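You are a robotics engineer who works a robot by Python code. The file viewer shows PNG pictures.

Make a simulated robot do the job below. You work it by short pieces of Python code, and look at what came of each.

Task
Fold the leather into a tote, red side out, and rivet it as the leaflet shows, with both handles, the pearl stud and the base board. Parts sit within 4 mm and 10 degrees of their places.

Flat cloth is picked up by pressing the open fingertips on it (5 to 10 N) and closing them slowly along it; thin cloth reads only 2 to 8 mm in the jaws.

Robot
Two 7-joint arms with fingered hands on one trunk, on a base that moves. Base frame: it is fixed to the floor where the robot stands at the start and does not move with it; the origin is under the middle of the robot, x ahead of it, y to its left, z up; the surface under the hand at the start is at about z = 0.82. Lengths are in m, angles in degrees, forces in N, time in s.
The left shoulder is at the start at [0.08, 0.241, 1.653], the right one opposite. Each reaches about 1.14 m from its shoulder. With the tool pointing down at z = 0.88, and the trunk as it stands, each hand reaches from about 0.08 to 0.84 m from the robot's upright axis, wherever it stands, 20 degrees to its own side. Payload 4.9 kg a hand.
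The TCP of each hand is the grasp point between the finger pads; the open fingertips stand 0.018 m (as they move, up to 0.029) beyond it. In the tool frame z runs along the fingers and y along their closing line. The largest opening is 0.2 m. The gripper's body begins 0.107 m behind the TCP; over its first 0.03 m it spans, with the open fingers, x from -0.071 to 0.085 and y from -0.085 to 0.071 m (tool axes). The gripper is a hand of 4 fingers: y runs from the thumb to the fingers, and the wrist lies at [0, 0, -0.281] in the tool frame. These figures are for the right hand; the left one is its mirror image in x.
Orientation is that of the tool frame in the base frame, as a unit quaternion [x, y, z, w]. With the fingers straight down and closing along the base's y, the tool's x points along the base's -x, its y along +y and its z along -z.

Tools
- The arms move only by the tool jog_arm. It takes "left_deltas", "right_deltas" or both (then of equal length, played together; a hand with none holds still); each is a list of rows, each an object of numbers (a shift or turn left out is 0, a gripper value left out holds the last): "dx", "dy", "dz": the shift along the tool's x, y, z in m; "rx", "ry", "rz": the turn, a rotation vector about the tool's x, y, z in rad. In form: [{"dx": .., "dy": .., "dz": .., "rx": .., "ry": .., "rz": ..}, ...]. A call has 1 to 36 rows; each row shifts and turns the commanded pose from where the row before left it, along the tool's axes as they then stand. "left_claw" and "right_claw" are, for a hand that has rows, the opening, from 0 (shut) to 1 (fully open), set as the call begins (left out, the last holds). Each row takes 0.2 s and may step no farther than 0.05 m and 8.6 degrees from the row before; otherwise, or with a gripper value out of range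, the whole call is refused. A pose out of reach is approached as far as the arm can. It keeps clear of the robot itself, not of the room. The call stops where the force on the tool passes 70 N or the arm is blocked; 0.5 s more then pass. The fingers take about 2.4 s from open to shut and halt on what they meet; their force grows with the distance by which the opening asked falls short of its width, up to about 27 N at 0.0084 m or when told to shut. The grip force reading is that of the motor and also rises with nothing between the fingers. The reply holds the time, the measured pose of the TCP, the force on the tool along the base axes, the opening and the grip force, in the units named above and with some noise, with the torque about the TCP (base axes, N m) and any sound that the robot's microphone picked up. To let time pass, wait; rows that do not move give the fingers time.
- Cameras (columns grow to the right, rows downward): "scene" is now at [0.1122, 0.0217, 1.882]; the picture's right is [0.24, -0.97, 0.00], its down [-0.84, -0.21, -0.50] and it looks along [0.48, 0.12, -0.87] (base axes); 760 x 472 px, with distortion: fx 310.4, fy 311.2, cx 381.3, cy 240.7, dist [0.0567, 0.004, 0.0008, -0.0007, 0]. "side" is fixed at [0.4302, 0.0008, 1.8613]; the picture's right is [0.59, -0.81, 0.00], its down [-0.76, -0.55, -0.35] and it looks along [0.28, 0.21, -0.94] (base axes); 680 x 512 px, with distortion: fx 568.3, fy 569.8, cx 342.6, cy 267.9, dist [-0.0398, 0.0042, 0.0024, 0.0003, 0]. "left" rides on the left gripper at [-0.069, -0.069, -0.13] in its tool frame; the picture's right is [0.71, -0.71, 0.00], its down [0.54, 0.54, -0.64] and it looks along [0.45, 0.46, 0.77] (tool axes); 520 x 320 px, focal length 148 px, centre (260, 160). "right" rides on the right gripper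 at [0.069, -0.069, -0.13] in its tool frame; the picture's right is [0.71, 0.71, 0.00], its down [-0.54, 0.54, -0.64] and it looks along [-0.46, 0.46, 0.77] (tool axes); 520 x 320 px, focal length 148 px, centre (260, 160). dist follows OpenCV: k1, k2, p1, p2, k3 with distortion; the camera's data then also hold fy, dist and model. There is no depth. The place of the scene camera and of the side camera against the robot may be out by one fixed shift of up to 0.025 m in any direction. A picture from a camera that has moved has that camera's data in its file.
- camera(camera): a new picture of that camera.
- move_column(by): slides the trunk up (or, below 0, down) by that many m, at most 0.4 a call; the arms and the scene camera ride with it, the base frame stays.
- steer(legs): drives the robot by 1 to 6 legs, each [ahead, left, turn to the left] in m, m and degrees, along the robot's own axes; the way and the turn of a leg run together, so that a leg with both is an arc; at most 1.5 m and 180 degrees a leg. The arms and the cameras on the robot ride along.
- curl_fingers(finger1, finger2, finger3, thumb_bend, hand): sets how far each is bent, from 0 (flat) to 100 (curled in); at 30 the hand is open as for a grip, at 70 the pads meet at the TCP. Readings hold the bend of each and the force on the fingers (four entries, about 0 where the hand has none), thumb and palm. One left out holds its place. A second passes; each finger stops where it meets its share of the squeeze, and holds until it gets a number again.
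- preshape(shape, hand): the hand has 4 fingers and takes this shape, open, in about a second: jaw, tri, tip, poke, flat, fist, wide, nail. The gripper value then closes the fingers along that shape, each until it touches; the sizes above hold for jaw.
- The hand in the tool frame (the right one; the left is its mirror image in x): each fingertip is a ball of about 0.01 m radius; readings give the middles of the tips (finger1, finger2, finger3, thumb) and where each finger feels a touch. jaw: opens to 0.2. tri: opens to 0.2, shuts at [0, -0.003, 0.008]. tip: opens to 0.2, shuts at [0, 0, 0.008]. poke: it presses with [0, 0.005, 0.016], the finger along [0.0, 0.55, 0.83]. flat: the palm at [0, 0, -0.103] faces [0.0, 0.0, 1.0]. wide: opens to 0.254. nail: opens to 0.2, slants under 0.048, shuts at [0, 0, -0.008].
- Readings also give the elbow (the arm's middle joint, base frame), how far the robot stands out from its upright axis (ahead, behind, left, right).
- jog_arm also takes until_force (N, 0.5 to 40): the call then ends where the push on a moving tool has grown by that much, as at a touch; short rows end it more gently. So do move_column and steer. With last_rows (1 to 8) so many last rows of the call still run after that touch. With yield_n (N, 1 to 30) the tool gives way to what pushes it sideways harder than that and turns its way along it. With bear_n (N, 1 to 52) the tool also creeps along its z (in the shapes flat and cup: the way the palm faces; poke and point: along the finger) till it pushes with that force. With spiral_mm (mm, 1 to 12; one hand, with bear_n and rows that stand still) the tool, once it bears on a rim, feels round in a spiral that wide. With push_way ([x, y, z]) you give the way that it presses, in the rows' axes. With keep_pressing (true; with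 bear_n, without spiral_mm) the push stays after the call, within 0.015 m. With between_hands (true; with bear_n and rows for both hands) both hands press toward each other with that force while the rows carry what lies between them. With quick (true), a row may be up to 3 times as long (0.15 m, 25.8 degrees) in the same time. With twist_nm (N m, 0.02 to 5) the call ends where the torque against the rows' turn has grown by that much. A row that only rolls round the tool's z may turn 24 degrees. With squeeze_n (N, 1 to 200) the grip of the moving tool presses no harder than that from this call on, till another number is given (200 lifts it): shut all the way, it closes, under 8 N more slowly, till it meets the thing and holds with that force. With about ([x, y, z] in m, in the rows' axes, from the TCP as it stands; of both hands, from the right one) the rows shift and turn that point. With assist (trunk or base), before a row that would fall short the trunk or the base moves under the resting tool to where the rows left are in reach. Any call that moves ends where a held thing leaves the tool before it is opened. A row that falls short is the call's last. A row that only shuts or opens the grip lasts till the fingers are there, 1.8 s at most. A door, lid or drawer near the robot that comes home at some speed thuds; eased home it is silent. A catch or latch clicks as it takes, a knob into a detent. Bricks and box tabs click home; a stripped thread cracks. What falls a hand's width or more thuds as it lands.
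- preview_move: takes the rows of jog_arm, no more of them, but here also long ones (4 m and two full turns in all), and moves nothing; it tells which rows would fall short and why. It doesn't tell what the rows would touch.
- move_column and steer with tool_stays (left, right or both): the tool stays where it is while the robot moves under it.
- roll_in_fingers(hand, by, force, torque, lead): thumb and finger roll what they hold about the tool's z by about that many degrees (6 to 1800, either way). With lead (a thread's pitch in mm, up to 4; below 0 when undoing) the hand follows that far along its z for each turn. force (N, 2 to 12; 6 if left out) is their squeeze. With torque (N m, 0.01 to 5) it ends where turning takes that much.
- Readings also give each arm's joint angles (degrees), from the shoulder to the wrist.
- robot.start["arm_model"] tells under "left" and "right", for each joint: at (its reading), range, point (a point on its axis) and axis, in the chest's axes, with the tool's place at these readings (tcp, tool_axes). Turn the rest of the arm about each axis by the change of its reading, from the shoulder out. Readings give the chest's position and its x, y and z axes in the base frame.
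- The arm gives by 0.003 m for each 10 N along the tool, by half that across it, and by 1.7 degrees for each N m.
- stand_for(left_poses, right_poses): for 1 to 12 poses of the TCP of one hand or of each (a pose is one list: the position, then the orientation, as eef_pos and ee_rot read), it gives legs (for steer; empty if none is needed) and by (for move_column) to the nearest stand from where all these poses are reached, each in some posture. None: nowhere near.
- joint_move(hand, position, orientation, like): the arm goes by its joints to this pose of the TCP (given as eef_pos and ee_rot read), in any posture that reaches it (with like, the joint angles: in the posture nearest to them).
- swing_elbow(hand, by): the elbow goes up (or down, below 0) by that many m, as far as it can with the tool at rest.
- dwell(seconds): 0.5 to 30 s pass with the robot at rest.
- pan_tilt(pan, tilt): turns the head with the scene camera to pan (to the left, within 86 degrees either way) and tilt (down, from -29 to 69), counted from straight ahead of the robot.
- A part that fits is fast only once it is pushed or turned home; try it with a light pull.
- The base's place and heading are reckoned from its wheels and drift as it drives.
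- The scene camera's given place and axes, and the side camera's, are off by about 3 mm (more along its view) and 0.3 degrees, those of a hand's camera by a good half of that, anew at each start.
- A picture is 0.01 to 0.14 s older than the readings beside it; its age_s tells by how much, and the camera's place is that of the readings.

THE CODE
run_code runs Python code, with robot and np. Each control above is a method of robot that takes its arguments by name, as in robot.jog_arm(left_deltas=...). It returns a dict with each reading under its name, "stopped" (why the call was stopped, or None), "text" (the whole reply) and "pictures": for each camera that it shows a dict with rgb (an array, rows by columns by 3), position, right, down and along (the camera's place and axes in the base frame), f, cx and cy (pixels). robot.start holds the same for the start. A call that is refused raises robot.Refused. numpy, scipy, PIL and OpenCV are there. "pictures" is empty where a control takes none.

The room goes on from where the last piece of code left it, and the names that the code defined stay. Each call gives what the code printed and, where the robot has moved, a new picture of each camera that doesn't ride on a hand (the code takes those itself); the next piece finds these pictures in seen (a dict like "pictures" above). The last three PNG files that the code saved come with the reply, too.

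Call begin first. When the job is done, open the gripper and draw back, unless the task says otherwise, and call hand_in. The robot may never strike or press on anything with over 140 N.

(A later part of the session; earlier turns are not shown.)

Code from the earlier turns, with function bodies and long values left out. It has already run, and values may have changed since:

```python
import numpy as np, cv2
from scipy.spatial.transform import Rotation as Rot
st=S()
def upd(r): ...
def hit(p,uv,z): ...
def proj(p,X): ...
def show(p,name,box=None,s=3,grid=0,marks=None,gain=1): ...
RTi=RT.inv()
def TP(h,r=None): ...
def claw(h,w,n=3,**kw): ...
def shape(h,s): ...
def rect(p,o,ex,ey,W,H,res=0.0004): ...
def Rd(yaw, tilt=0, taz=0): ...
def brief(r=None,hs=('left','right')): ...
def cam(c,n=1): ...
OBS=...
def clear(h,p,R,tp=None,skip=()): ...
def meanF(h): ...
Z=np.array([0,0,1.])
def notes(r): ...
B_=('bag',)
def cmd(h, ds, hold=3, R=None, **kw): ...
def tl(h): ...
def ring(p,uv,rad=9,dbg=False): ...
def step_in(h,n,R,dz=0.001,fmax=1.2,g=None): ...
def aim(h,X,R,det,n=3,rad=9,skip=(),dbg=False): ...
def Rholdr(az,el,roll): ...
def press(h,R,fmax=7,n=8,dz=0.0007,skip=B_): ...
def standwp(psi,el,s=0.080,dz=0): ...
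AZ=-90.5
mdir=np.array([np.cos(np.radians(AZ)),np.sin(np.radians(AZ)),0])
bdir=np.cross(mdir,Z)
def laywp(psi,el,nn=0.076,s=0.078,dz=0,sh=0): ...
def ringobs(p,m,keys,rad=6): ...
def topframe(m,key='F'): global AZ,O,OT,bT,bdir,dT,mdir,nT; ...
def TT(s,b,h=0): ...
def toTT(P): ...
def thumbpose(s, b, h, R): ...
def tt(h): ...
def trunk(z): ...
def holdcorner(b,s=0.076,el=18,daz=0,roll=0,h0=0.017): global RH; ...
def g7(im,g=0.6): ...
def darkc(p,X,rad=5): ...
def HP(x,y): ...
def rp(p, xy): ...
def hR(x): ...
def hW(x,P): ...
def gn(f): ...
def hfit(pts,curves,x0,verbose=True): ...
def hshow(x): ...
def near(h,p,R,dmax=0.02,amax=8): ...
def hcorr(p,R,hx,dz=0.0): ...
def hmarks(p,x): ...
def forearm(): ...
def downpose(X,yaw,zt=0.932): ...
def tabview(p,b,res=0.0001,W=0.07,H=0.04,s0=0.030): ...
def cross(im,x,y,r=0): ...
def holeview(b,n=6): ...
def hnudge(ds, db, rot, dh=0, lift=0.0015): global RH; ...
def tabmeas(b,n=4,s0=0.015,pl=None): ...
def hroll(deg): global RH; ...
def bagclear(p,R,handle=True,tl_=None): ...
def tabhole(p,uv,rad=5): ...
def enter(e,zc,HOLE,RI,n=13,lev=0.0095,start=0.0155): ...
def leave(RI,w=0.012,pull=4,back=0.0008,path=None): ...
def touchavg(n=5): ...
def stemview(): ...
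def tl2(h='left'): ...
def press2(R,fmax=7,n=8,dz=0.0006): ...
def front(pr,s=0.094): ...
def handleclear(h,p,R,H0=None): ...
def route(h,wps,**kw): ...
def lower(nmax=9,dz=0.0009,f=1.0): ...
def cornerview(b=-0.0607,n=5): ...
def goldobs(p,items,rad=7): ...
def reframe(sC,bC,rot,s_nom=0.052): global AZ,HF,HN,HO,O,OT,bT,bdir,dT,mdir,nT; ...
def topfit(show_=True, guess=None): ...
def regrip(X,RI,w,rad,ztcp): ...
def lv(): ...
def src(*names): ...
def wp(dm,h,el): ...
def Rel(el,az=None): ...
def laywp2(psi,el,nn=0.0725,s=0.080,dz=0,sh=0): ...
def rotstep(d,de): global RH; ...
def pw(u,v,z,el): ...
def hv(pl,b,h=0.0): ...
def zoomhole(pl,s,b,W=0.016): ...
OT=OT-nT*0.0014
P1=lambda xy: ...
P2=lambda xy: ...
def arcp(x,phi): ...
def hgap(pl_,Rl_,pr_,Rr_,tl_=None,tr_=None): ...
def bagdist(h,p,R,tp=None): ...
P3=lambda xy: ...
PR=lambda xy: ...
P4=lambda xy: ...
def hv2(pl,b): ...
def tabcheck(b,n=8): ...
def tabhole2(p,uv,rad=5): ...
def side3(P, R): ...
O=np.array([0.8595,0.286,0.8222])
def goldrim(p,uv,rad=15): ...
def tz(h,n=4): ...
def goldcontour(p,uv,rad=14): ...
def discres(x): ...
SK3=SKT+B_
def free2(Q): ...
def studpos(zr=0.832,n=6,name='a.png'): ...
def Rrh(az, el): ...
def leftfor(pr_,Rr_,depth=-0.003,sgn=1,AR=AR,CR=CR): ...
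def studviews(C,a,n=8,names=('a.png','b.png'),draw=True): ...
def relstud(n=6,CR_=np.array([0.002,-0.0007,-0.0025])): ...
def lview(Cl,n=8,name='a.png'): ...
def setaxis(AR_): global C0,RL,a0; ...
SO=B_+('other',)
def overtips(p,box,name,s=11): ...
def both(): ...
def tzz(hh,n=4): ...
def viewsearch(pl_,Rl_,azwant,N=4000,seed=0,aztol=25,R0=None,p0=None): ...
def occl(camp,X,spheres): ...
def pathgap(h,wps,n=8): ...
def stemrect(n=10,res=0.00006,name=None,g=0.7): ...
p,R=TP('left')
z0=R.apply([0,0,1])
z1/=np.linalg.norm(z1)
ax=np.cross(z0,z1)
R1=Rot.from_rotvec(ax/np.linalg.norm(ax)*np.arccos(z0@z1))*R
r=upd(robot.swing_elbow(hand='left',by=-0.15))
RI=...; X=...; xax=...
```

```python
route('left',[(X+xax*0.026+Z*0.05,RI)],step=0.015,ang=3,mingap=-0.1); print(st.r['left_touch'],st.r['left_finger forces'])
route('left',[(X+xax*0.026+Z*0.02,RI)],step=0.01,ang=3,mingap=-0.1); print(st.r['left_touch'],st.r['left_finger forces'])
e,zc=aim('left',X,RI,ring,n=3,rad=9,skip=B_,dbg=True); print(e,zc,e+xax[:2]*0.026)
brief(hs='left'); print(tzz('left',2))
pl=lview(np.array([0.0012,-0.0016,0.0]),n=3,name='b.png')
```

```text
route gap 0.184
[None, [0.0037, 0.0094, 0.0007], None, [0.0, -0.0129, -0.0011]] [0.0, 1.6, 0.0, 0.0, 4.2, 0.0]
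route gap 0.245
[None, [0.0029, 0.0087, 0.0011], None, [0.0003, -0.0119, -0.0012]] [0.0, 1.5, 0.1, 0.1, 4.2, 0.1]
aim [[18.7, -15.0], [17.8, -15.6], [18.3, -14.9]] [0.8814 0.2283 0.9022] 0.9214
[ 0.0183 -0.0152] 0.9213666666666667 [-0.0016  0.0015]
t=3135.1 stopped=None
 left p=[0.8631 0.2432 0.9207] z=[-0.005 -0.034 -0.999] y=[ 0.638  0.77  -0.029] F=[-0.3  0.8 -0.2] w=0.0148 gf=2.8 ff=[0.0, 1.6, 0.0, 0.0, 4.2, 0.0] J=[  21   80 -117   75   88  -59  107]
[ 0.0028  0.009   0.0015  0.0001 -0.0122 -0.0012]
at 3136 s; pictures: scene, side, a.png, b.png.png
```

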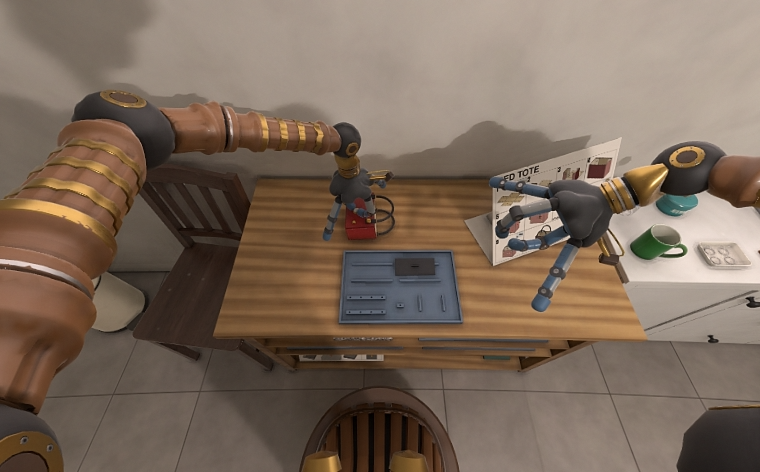

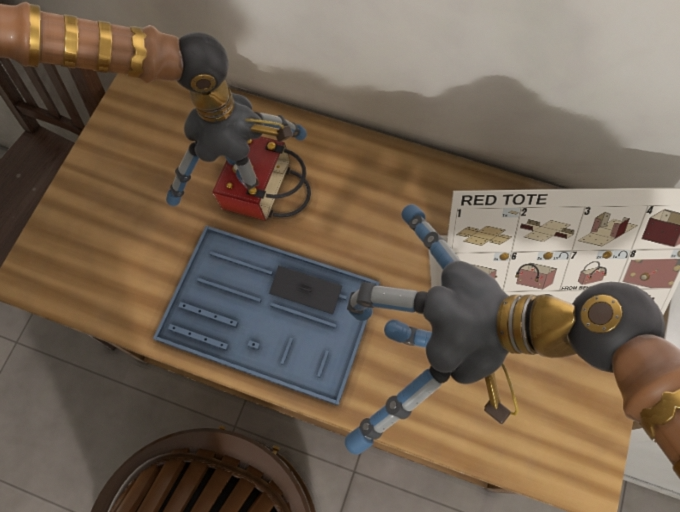

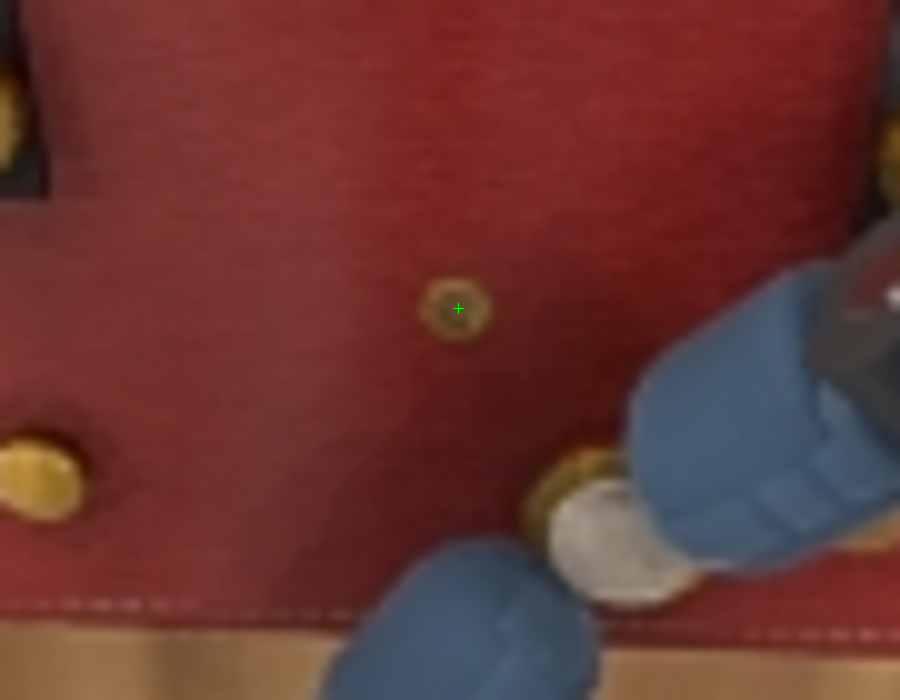

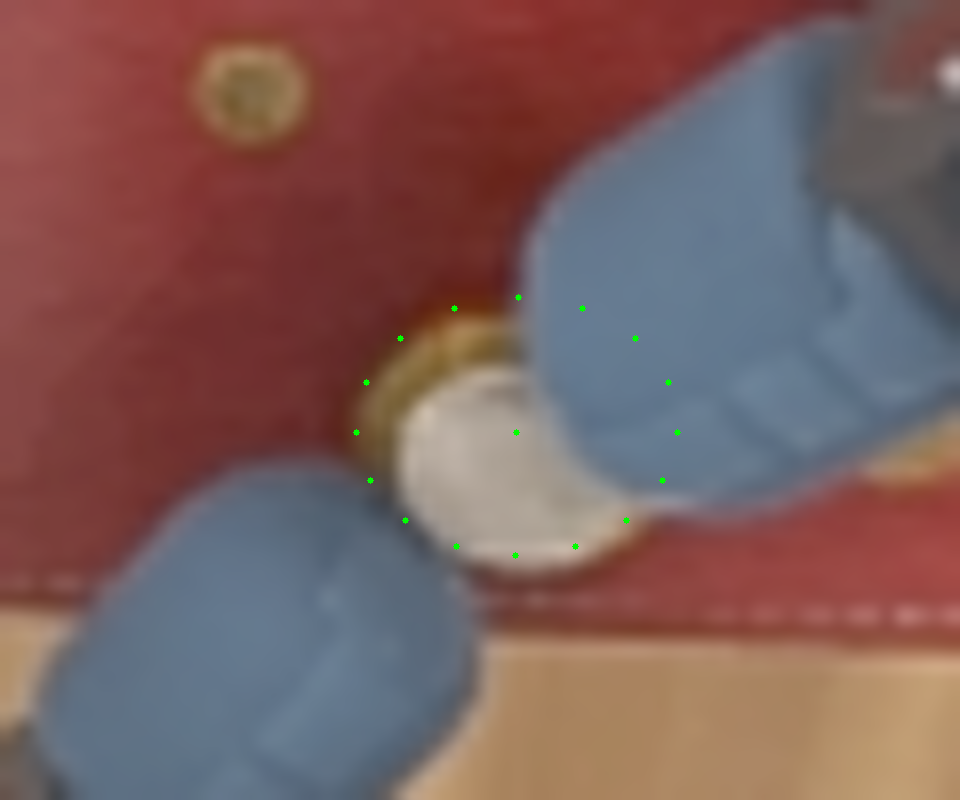

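```python
off=RI.apply([0.0014,-0.001,0.007])[:2]; mv=e-off; print(mv)
cmd('left',[np.r_[mv/3,0]]*3+[(0,0,(0.9135-zc)/2)]*2,R=RI,hold=4,skip=B_); tl('left')
step_in('left',10,RI,dz=0.001,fmax=1.0); print(st.r['left_touch'])
pl=lview(np.array([0.0012,-0.0016,0.0]),n=3,name='b.png')
```

```text
[ 0.02  -0.015]
z 0.9152 [0.8821 0.2289] F [ 0.2 -0.  -0.3] ff 1.6 4.3 w 0.0148 touch [0.0026, 0.0091, 0.0007] [-0.0001, -0.0127, -0.0007]
z 0.9131 [0.8825 0.2266] F [ 0. -0. -0.] ff 1.7 4.2 side 0.1 0.0 w 0.0148 | other [0.0, 0.0, 0.1, 0.0, 0.1] [ 0.1  0.1 -0.1]
z 0.9117 [0.8836 0.2284] F [-0.   0.1 -0.2] ff 1.6 4.2 side 0.0 0.0 w 0.0148 | other [0.1, 0.0, 0.1, 0.1, 0.0] [0.1 0.3 0.3]
z 0.9107 [0.883 0.229] F [-0.1 -0.1  0. ] ff 1.5 4.1 side 0.0 0.0 w 0.0148 | other [0.0, 0.0, 0.0, 0.1, 0.1] [ 0.  -0.1  0.1]
z 0.9092 [0.8835 0.2285] F [-0.1 -0.1 -0. ] ff 1.6 4.2 side 0.1 0.1 w 0.0148 | other [0.0, 0.0, 0.0, 0.0, 0.0] [ 0.2  0.  -0.1]
z 0.9088 [0.8831 0.228 ] F [-0.1  0.1  0. ] ff 1.8 4.3 side 0.0 0.0 w 0.0148 | other [0.0, 0.0, 0.0, 0.0, 0.0] [ 0.1 -0.1 -0.2]
z 0.9088 [0.8831 0.2281] F [ 0.   0.1 -0.2] ff 2.0 4.5 side 0.0 0.0 w 0.0148 | other [0.1, 0.0, 0.0, 0.1, 0.0] [ 0.   0.2 -0.1]
z 0.9074 [0.883  0.2288] F [-0.1  0.1  0.1] ff 2.0 4.5 side 0.1 0.1 w 0.0148 | other [0.0, 0.1, 0.0, 0.1, 0.1] [ 0.1  0.  -0. ]
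z 0.9054 [0.8823 0.2286] F [-0.1 -0.3  0.2] ff 2.0 4.5 side 0.0 0.1 w 0.0148 | other [0.0, 0.0, 0.0, 0.0, 0.0] [ 0.4 -0.3  0. ]
z 0.9054 [0.8826 0.2272] F [0.1 0.5 0.6] ff 2.5 4.5 side 0.0 0.0 w 0.0147 | other [0.1, 0.0, 0.0, 0.1, 0.0] [-0.4  0.1  0.1]
z 0.9049 [0.8829 0.2273] F [0.2 0.7 1.5] ff 2.9 5.0 side 0.1 0.0 w 0.0148 | other [0.1, 0.0, 0.0, 0.0, 0.0] [ 0.1  0.2 -0.1]
[None, [0.0014, 0.009, -0.0002], None, [0.0001, -0.0122, -0.0014]]
at 3149 s; pictures: scene, side, b.png.png
```

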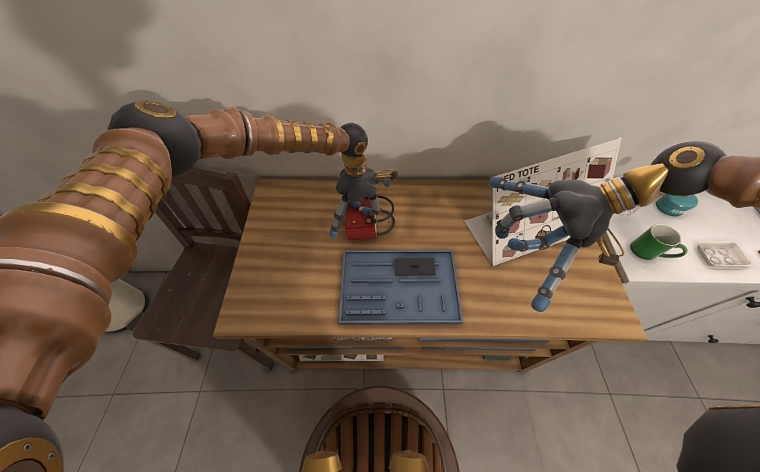

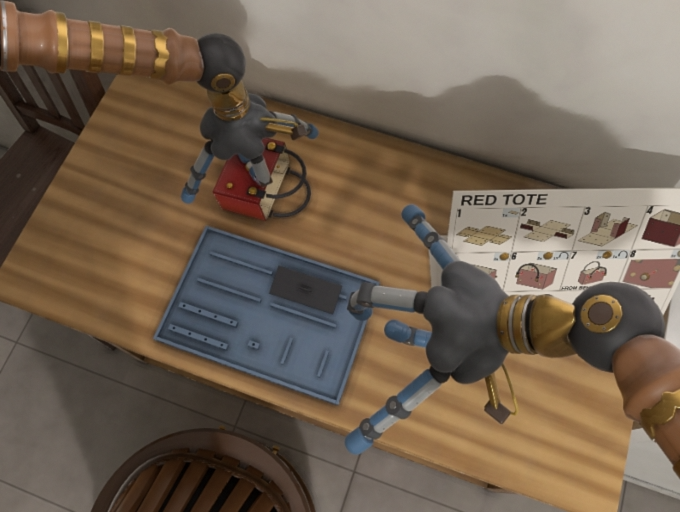

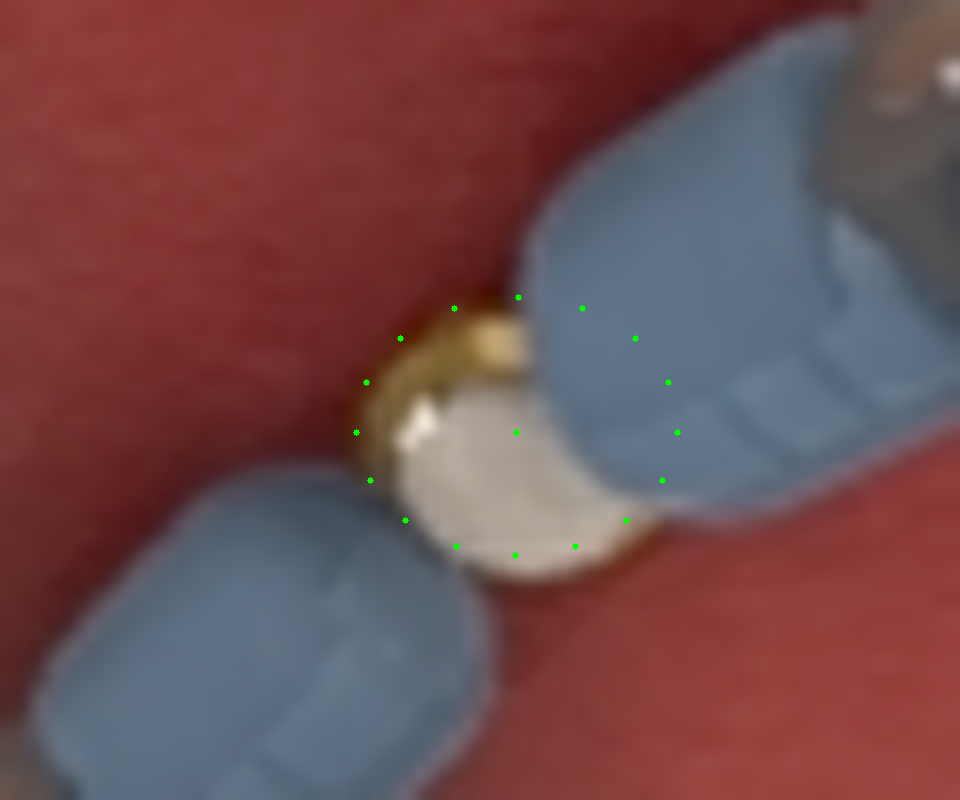

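```python
ok=press2(RI,fmax=5.5,n=8,dz=0.0006); print(ok, st.r['left_touch']); print(st.r['text'][-400:])
pl=lview(np.array([0.0012,-0.0016,0.0]),n=3,name='b.png')
```

```text
z 0.9038 [0.8817 0.2285] F [1.1 0.7 1. ] [0.0, 2.2, 0.0, 0.0, 5.4, 0.1] w 0.0142
  >>heard: snap
z 0.9031 [0.8824 0.2278] F [0.9 0.7 1.4] [0.0, 4.3, 0.0, 0.1, 10.8, 0.1] w 0.0141
True [None, [0.002, 0.0093, 0.0001], None, [0.0007, -0.0124, 0.0001]]
right_elbow: [0.427, -0.408, 1.5158]
left joints allow a turn about the tool's z of: [270.0, -70.0]
trunk travel left (down, up): [-0.524, 0.316]
robot x, y, heading: [0.0741, 0.1991, 16.8]
stands out: [0.869, 0.3, 0.424, 0.767]
chest position: [0.0837, 0.1965, 1.5075]
chest axes: [[0.9556, 0.2946, -0.0043], [-0.2946, 0.9556, 0.0017], [0.0046, -0.0004, 1.0]]
head pan, tilt: [0.0, 58.0]
heard: snap
at 3151 s; pictures: scene, side, b.png.png
```

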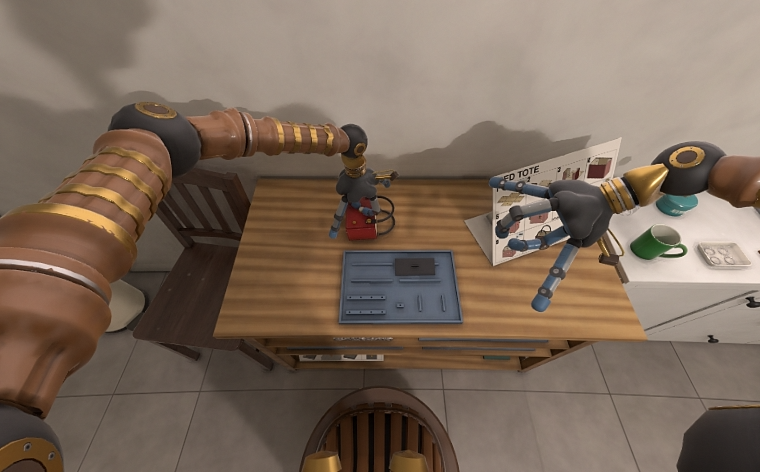

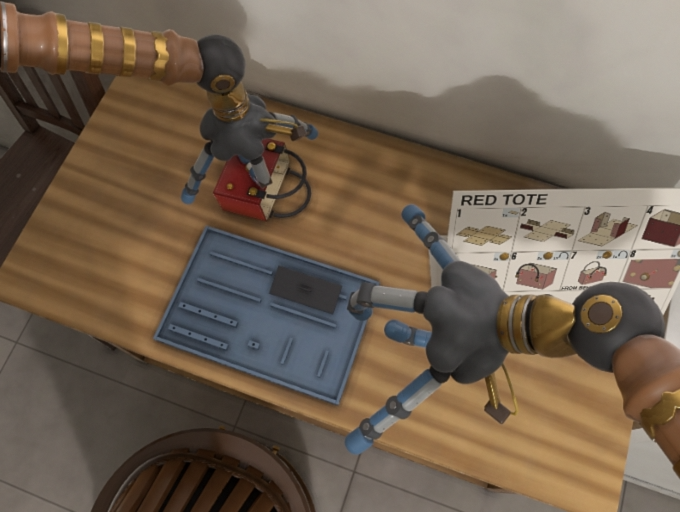

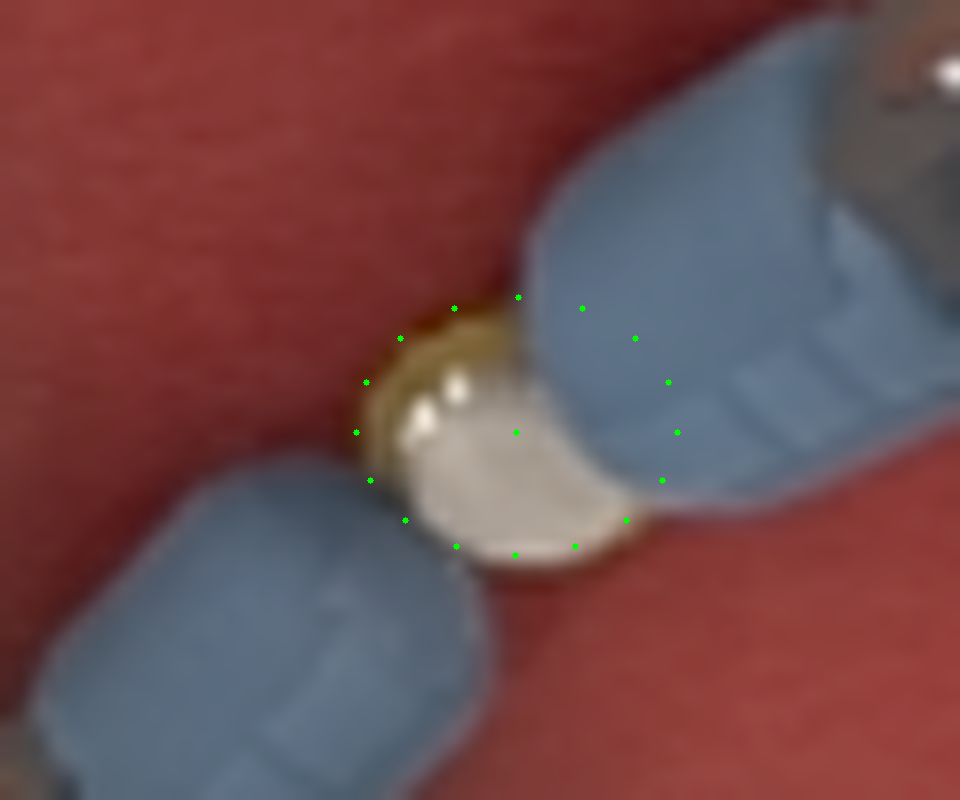

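```python
for i in range(3):
    cmd('left',[(0,0,0.0008)],R=RI,hold=3,skip=B_); tl2()
cmd('left',[(0,0,-0.0012)],R=RI,hold=3,skip=B_); tl2()
claw('left',0.034,n=5,squeeze_n=200,skip=SO); tl2()
cmd('left',[(0,0,0.003),(0,0,0.006),(0,0,0.012),(0,0,0.02)],R=RI,skip=B_); tl2()
claw('left',0.07,n=3,skip=SO)
p,R=downpose(TT(0.052,0,0),-60,0.955); print(pathgap('left',[(p,R)]))
route('left',[(p,R)],step=0.02,mingap=-0.1)
pl=cam('left',8); show(pl,'a.png',None,2)
im=g7(rect(pl,TT(-0.015,0.09,0),TT(0,-1,0)-TT(0,0,0),TT(1,0,0)-TT(0,0,0),0.18,0.19,0.0002),0.8); show(im,'b.png',s=1)
```

```text
z 0.9032 [0.8824 0.2278] F [0.1 0.2 0.6] [0.1, 2.8, 0.0, 0.0, 11.8, 0.0] w 0.0138
z 0.9044 [0.8826 0.2288] F [-0.2  0.  -0.7] [0.1, 2.3, 0.0, 0.1, 10.5, 0.0] w 0.0137
z 0.9052 [0.8825 0.2283] F [ 0.  -0.3 -0.7] [0.0, 2.0, 0.0, 0.0, 8.3, 0.1] w 0.0136
z 0.9038 [0.8816 0.2272] F [-0.2  0.  -0.1] [0.0, 2.4, 0.0, 0.0, 8.9, 0.0] w 0.0136
z 0.9037 [0.8817 0.2271] F [-0.1  0.2 -0.3] [0.0, 0.1, 0.0, 0.0, 3.6, 0.1] w 0.0346
z 0.9422 [0.8833 0.2296] F [-0.3  0.2 -1. ] [0.0, 0.0, 0.1, 0.0, 3.6, 0.0] w 0.0349
[(0.2557, {'bag': 0.011})]
route gap 0.258
at 3162 s; pictures: scene, side, a.png.png, b.png.png
```

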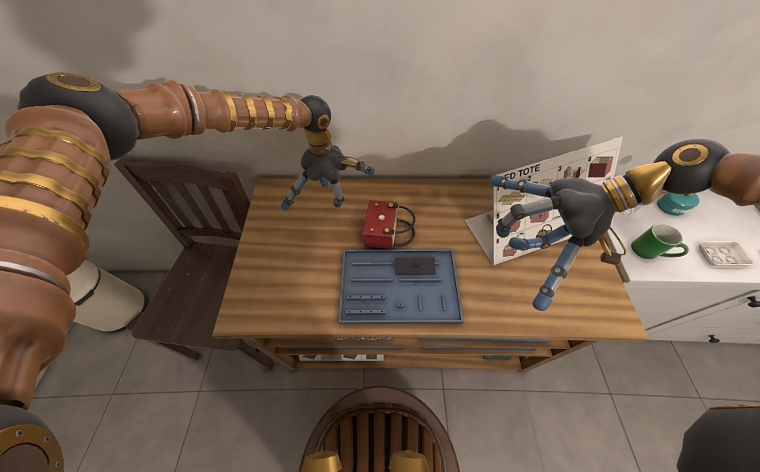

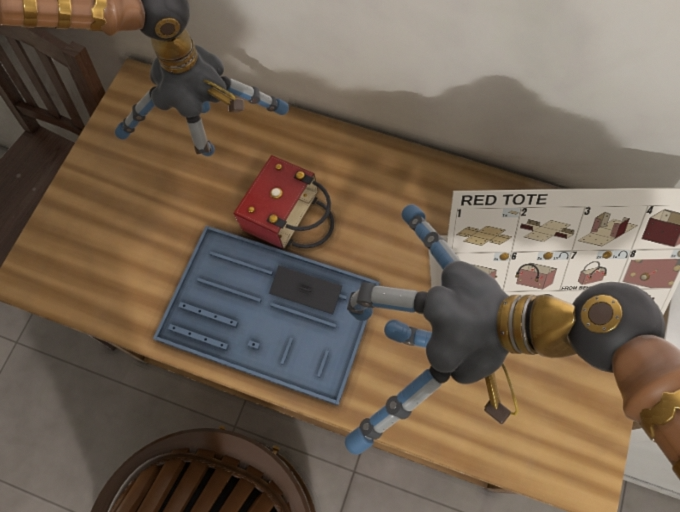

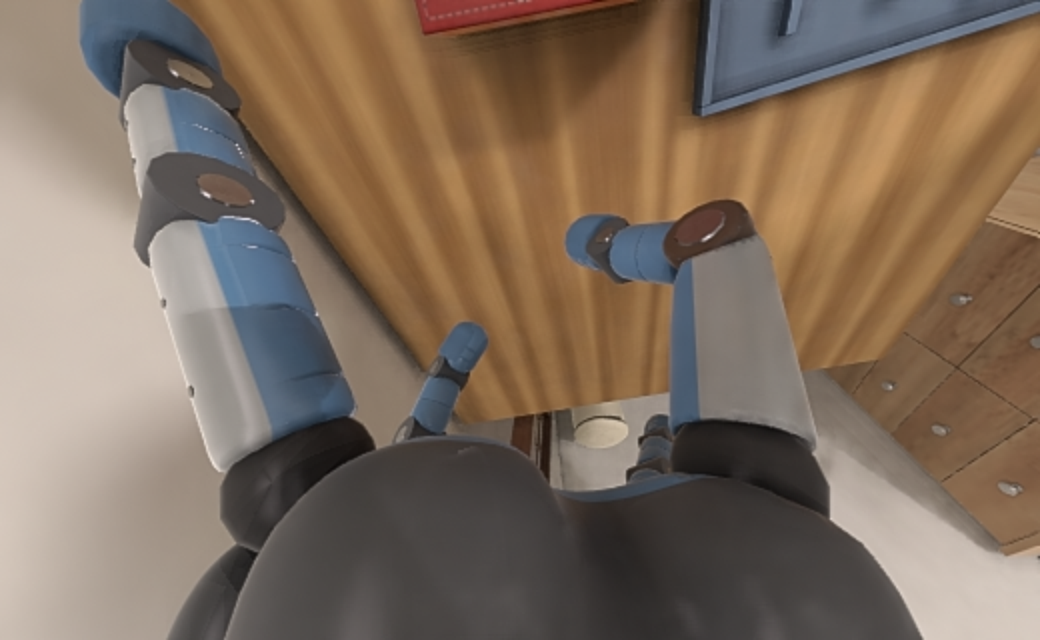

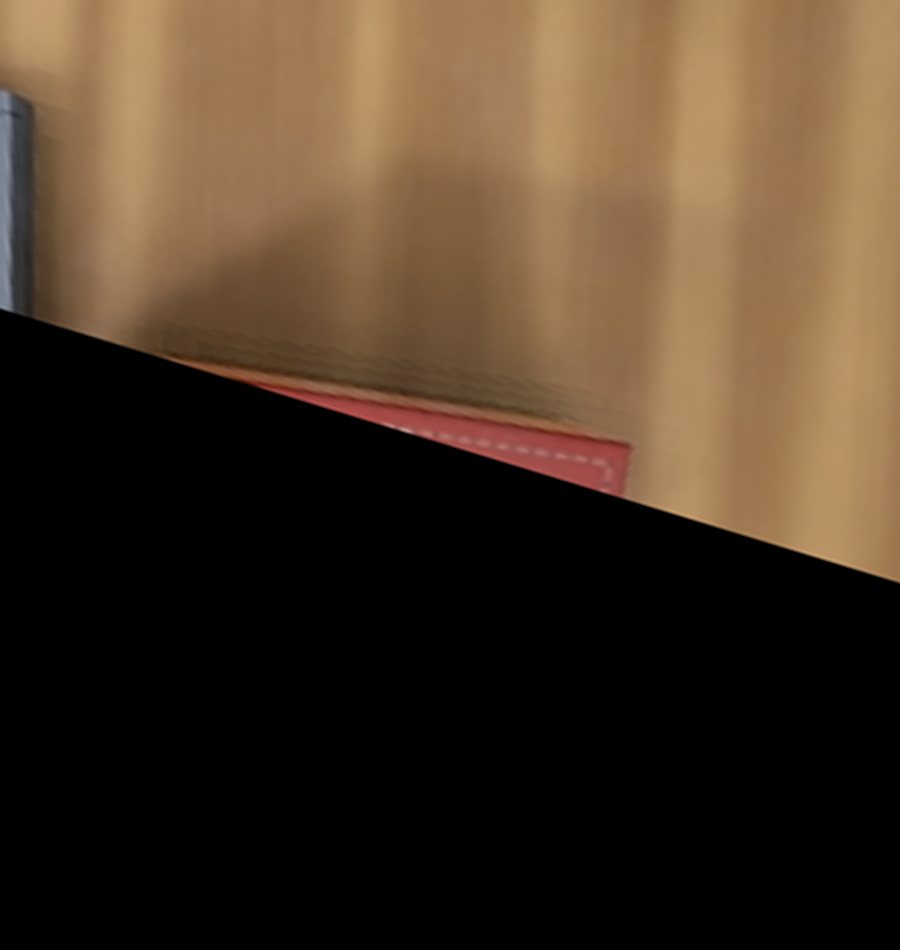

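```python
ps=cam('side',10); show(ps,'a.png',(215,140,355,265),7)
Xs=hit(ps,np.array([277,193.]),0.907)[0]; print(Xs, st.r['left_finger forces'])
p,R=downpose(np.r_[Xs[:2],0.9025]+np.array([0.0,-0.02,0]),-60,0.965); print(p,pathgap('left',[(p,R)]))
route('left',[(p,R)],step=0.02,mingap=-0.1)
pl=cam('left',8); show(pl,'b.png',None,2)
im=g7(rect(pl,np.array([Xs[0]+0.1,Xs[1]+0.08,0.9025]),(0,-1,0),(-1,0,0),0.2,0.2,0.0002),0.8); show(im,'c.png',s=1)
```

```text
[0.8424 0.1584 0.907 ] [0.1, 0.1, 0.0, 0.0, 0.1, 0.1]
[0.8674 0.2397 0.965 ] [(0.226, {'bag': 0.028})]
route gap 0.226
at 3163 s; pictures: scene, side, a.png.png, b.png.png, c.png.png
```

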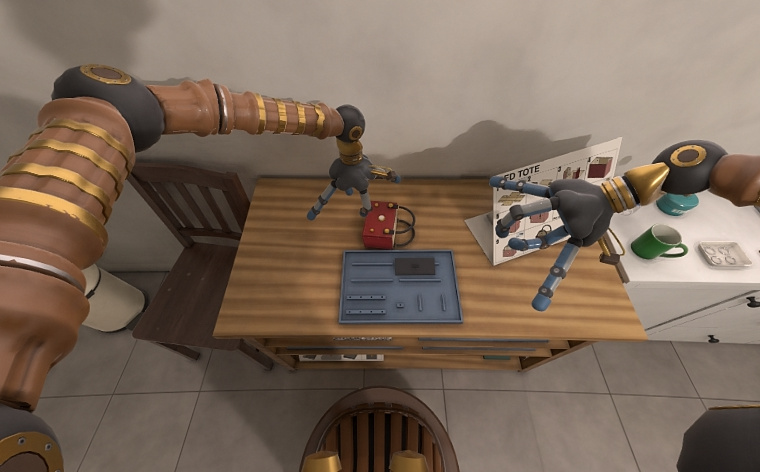

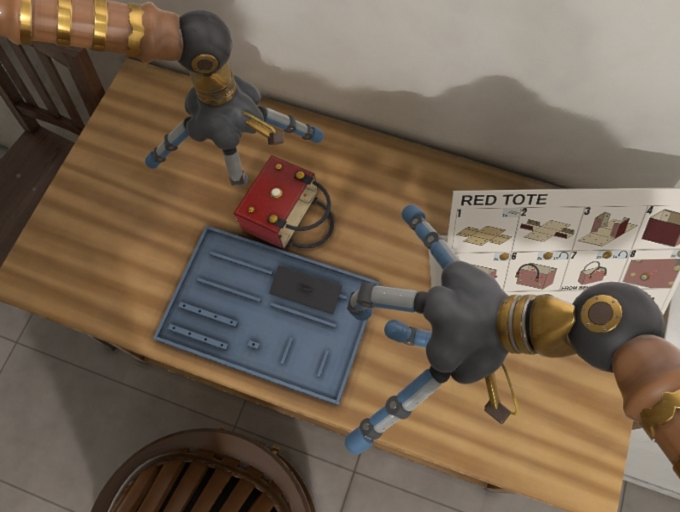

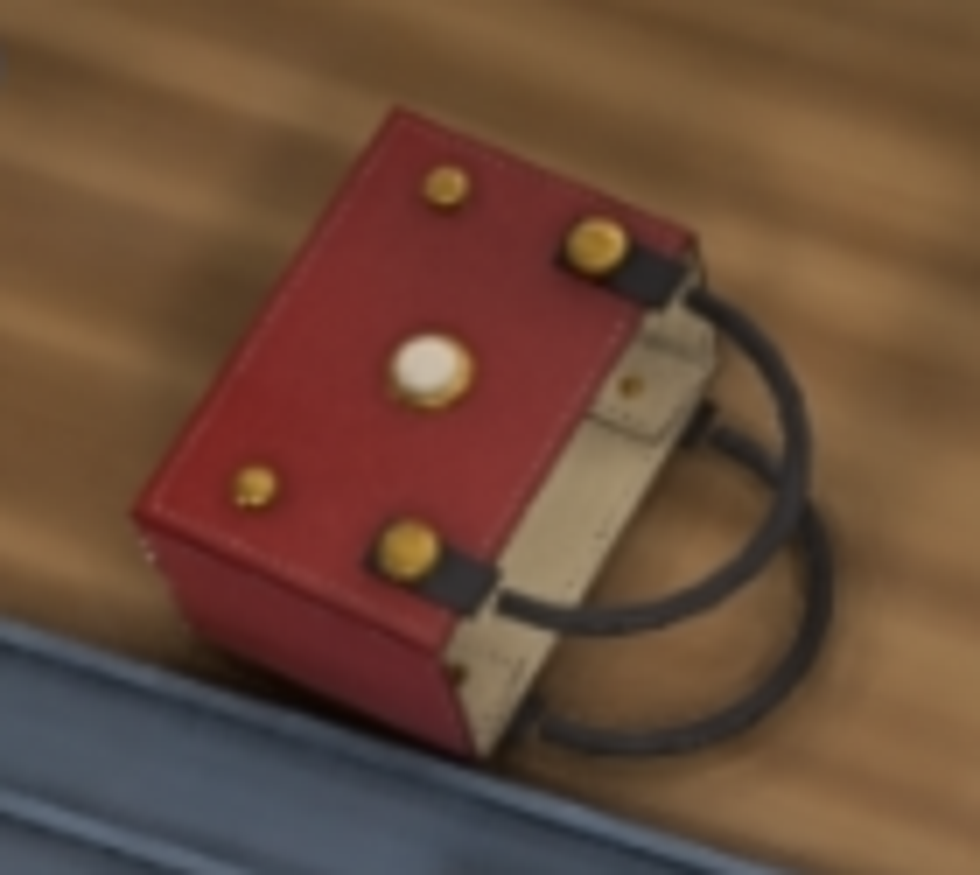

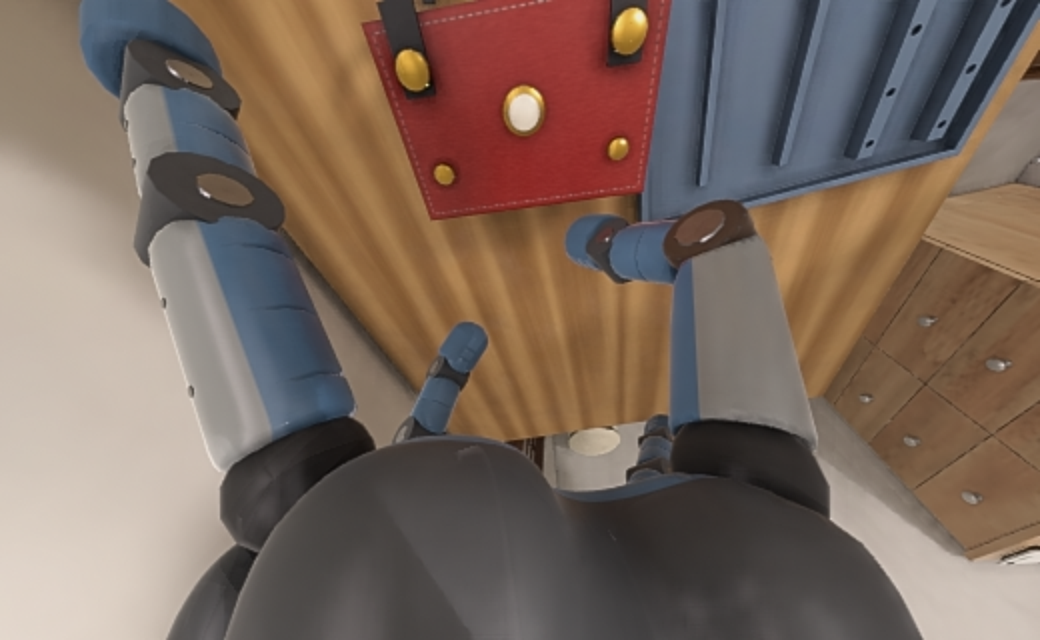

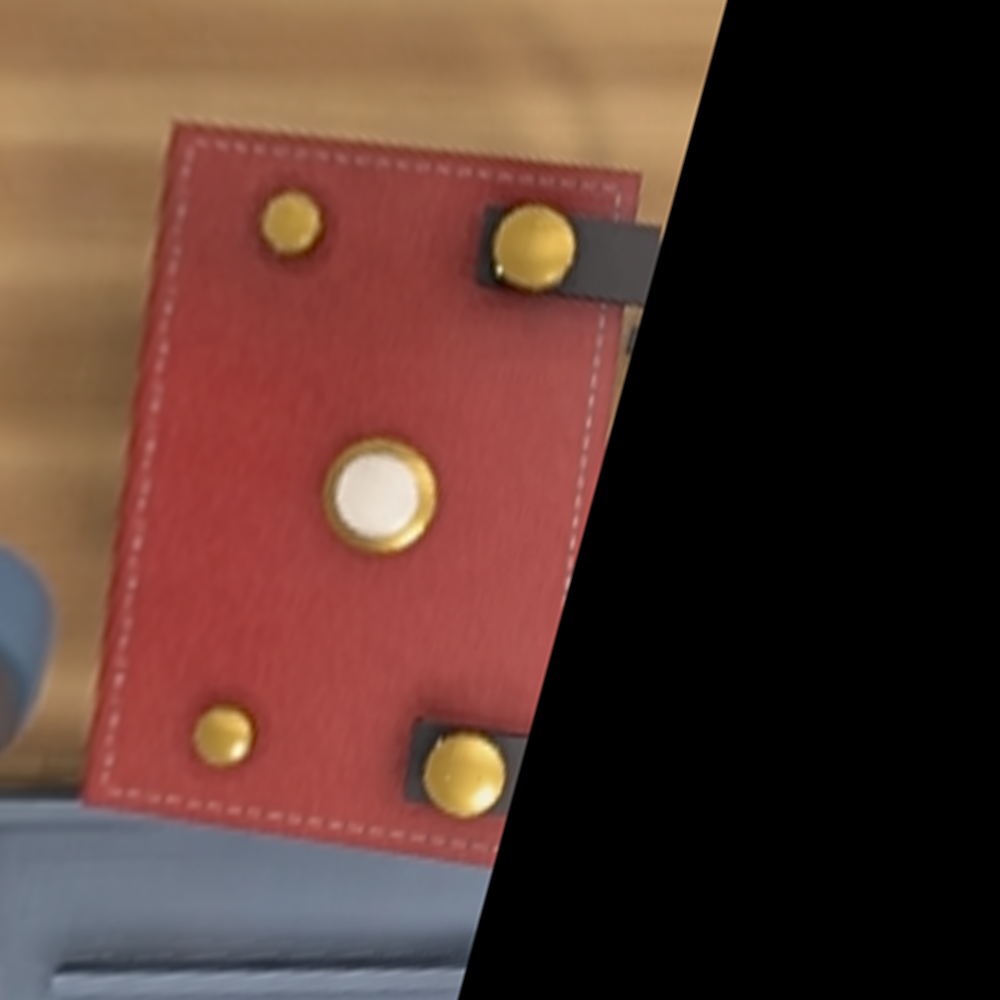

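```python
def setlying(C,az):
    global OT,dT,bT,nT,mdir,bdir,AZ,O
    AZ=az; a=np.radians(az); t=np.radians(2.1); mdir=np.array([np.cos(a),np.sin(a),0]); bdir=np.cross(mdir,Z); bdir*=-np.sign(bdir[0])
    dT=mdir*np.cos(t)+Z*np.sin(t); nT=Z*np.cos(t)-mdir*np.sin(t); bT=bdir.copy(); OT=np.r_[C[:2],0.9022]-dT*0.052; O=np.r_[OT[:2],0.8222]
    OBS['bag']=(tuple(np.r_[(OT+mdir*0.08)[:2],0.866]),Rot.from_euler('z',az+90,degrees=True),(0.076,0.085,0.048)); print(OT,AZ)
setlying(np.array([0.8432,0.1617]),-97.7)
G=TT(0.078,0,-0.036); RG=Rd(AZ); print(G)
route('left',[(np.r_[G[:2],1.02]+[0,0.03,0],RG)],step=0.025,mingap=0.02)
shape('left','tip'); claw('left',0.168,n=3,squeeze_n=200); print(tt('left').round(4))
for z in (0.97,0.93,0.90,0.875):
    p=np.r_[G[:2],z]; print(z,bagdist('left',p,RG,tt('left')),handleclear('left',p,RG),{k:round(v,3) for k,v in clear('left',p,RG,tt('left')).items() if v<0.06})
route('left',[(np.r_[G[:2],0.96],RG)],step=0.02,mingap=0.02)
brief(hs='left')
pl=cam('left',6); show(pl,'a.png',None,2,marks=list(proj(pl,np.array([TT(0.078,0.0697,0),TT(0.078,-0.0697,0),TT(0.052,0,0),TT(0,0.0697,0),TT(0,-0.0697,0)]))))
```

```text
[0.8502 0.2132 0.9003] -97.7
[0.8395 0.1346 0.8672]
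route gap 0.161
[[-0.1456  0.0004 -0.0125]
 [ 0.0005  0.0928  0.0077]
 [ 0.1444 -0.0005 -0.0113]
 [-0.0006 -0.0941  0.0082]]
0.97 (0.0505, [0.0, -0.094, 0.008]) (0.0599, 14, [0.0, 0.093, 0.008]) {'bag': 0.041}
0.93 (0.0156, [0.0, 0.093, 0.008]) (0.0366, 14, [0.0, 0.093, 0.008]) {'bag': 0.008}
0.9 (0.0083, [0.0, 0.093, 0.008]) (0.0358, 14, [0.0, 0.093, 0.008]) {'tray': 0.045, 'trayin': 0.034, 'bag': 0.006}
0.875 (0.0083, [0.0, 0.093, 0.008]) (0.0245, 2, [-0.101, 0.0, -0.066]) {'table': 0.036, 'tray': 0.02, 'trayin': 0.009, 'bag': 0.006}
route gap 0.147
t=3169.2 stopped=None
 left p=[0.838  0.1347 0.9611] z=[ 0.002  0.004 -1.   ] y=[ 0.992 -0.13   0.002] F=[-0.3 -0.5  0.1] w=0.1660 gf=0.1 ff=[0.1, 0.0, 0.0, 0.1, 0.1, 0.0] J=[  11   82 -116   76   88  -63   59]
at 3169 s; pictures: scene, side, a.png.png
```

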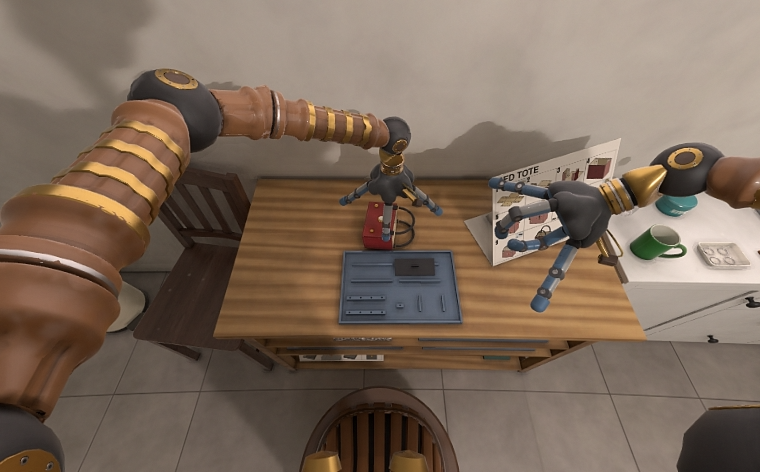

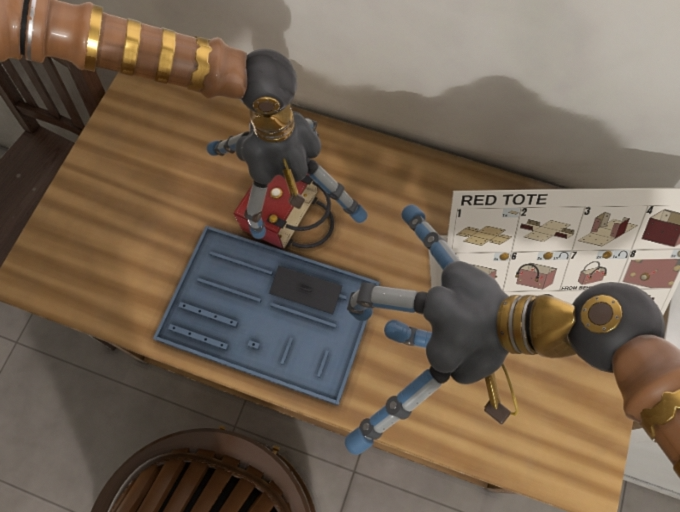

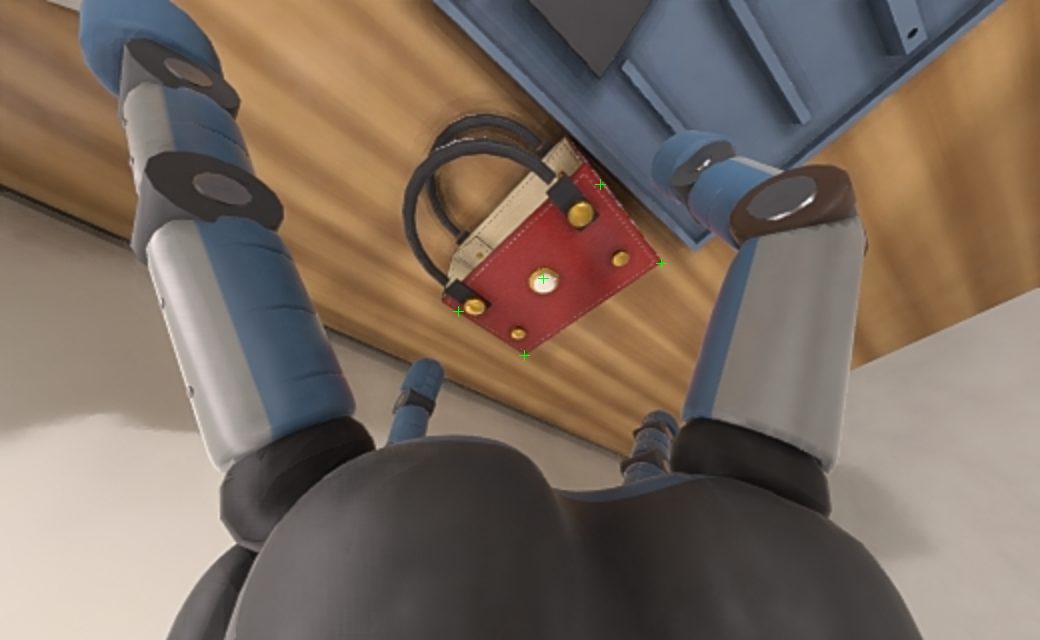

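```python
p,_=TP('left'); d=np.r_[G[:2],0.96]-p; d[2]=0
cmd('left',[d]+[(0,0,-0.012)]*4,R=RG,hold=2,skip=SK3); tl2()
for i in range(3):
    dz=(0.875-TP('left')[0][2])/(3-i); cmd('left',[(0,0,dz/2)]*2,R=RG,hold=2,skip=SK3); tl2()
    assert max(st.r['left_finger forces'])<0.7
claw('left',0.146,n=3,squeeze_n=3,skip=SK3); tl2()
claw('left',0.125,n=8,squeeze_n=3,skip=SK3); tl2(); print(st.r.get('left_touch'),tt('left').round(4))
pl=cam('left',6); show(pl,'a.png',None,2)
```

```text
z 0.9117 [0.8399 0.1357] F [ 0.3 -0.  -0.8] [0.1, 0.1, 0.0, 0.0, 0.0, 0.1] w 0.166
z 0.8990 [0.839  0.1343] F [ 0.5 -0.  -0.4] [0.1, 0.0, 0.0, 0.0, 0.0, 0.0] w 0.166
z 0.8885 [0.8408 0.1347] F [ 0.3  0.1 -0.2] [0.0, 0.0, 0.0, 0.0, 0.0, 0.0] w 0.166
z 0.8736 [0.8395 0.1358] F [-0.2 -0.1 -0.6] [0.0, 0.0, 0.0, 0.0, 0.0, 0.0] w 0.166
z 0.8736 [0.8394 0.1357] F [-0.1  0.2  0.2] [0.1, 0.0, 0.1, 0.0, 0.0, 0.0] w 0.145
z 0.8736 [0.8393 0.1357] F [-0.1  0.1  0.3] [0.0, 2.5, 0.0, 0.0, 2.5, 0.1] w 0.1372
[None, [-0.0001, 0.07, 0.008], None, [-0.0006, -0.0714, 0.0082]] [[-0.1342 -0.0004 -0.0032]
 [ 0.0007  0.0785  0.0076]
 [ 0.1307  0.0005 -0.0024]
 [-0.0011 -0.0792  0.0075]]
at 3177 s; pictures: scene, side, a.png.png
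```

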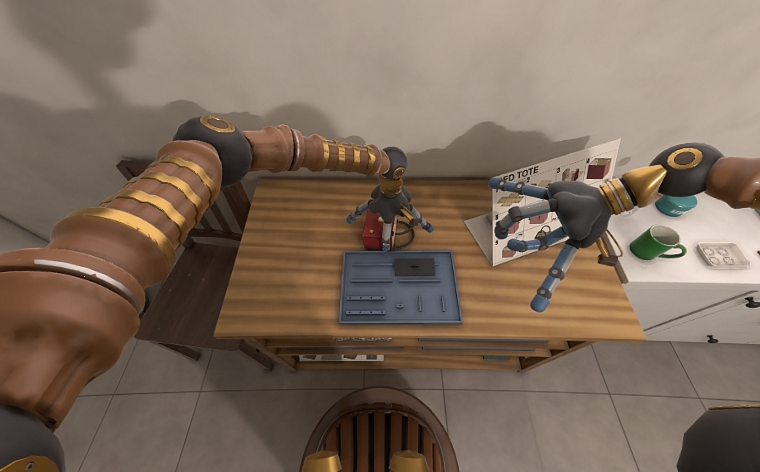

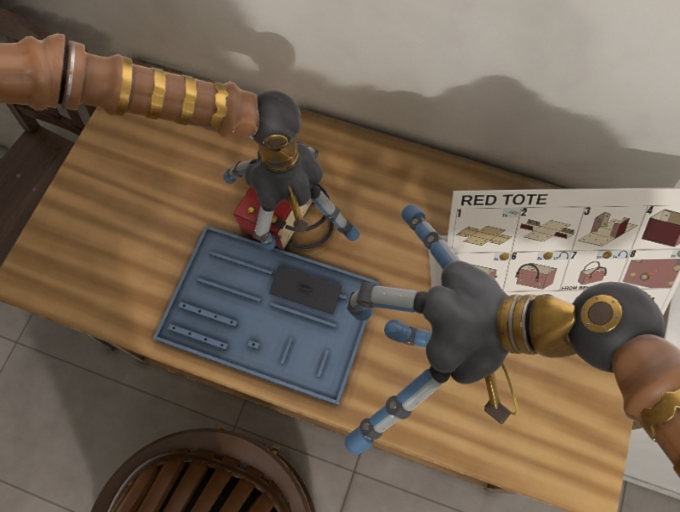

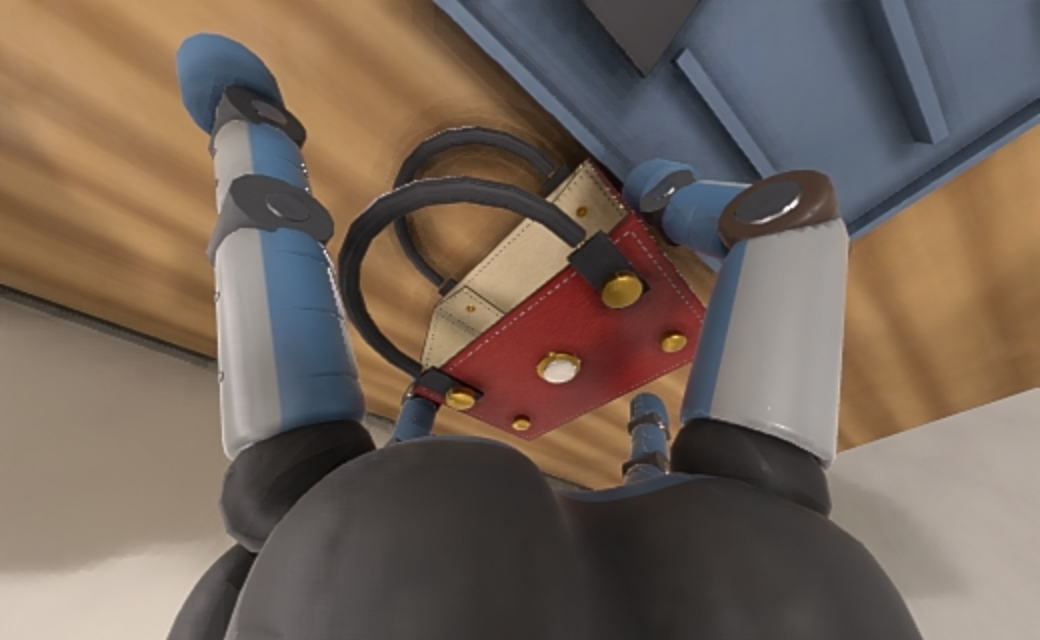

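```python
PG0=TP('left')[0].copy(); rG=0.0885; ph0=29.5
def arcp(ph): return mdir*rG*np.cos(np.radians(ph))+Z*rG*np.sin(np.radians(ph))
PHI=ph0
def arcstep(dph,extra=(0,0,0)):
    global PHI
    d=arcp(PHI+dph)-arcp(PHI)+np.array(extra); PHI+=dph
    cmd('left',[d/3]*3,R=RG,hold=3,skip=SK3); print(PHI,end=' '); tl2(); 
for i in range(4):
    arcstep(7,extra=-bdir*0.0015)
    if np.linalg.norm(meanF('left'))>3: break
print(st.r.get('left_touch'))
pl=cam('left',4); show(pl,'a.png',None,2)
```

```text
36.5 z 0.8828 [0.8422 0.1409] F [-0.1  0.2 -0.7] [0.1, 2.4, 0.0, 0.0, 2.7, 0.0] w 0.1371
43.5 z 0.8916 [0.8446 0.1462] F [-0.3 -0.3 -0.8] [0.0, 2.7, 0.0, 0.1, 2.5, 0.0] w 0.1371
50.5 z 0.8992 [0.8482 0.1547] F [ 0.4  0.5 -0.8] [0.0, 2.6, 0.0, 0.0, 2.5, 0.0] w 0.1371
57.5 z 0.9053 [0.8483 0.1622] F [-0.1  0.  -0.9] [0.0, 2.8, 0.0, 0.0, 2.3, 0.0] w 0.1371
[None, [0.0004, 0.0698, 0.0085], None, [0.0002, -0.0709, 0.0084]]
at 3182 s; pictures: scene, side, a.png.png
```

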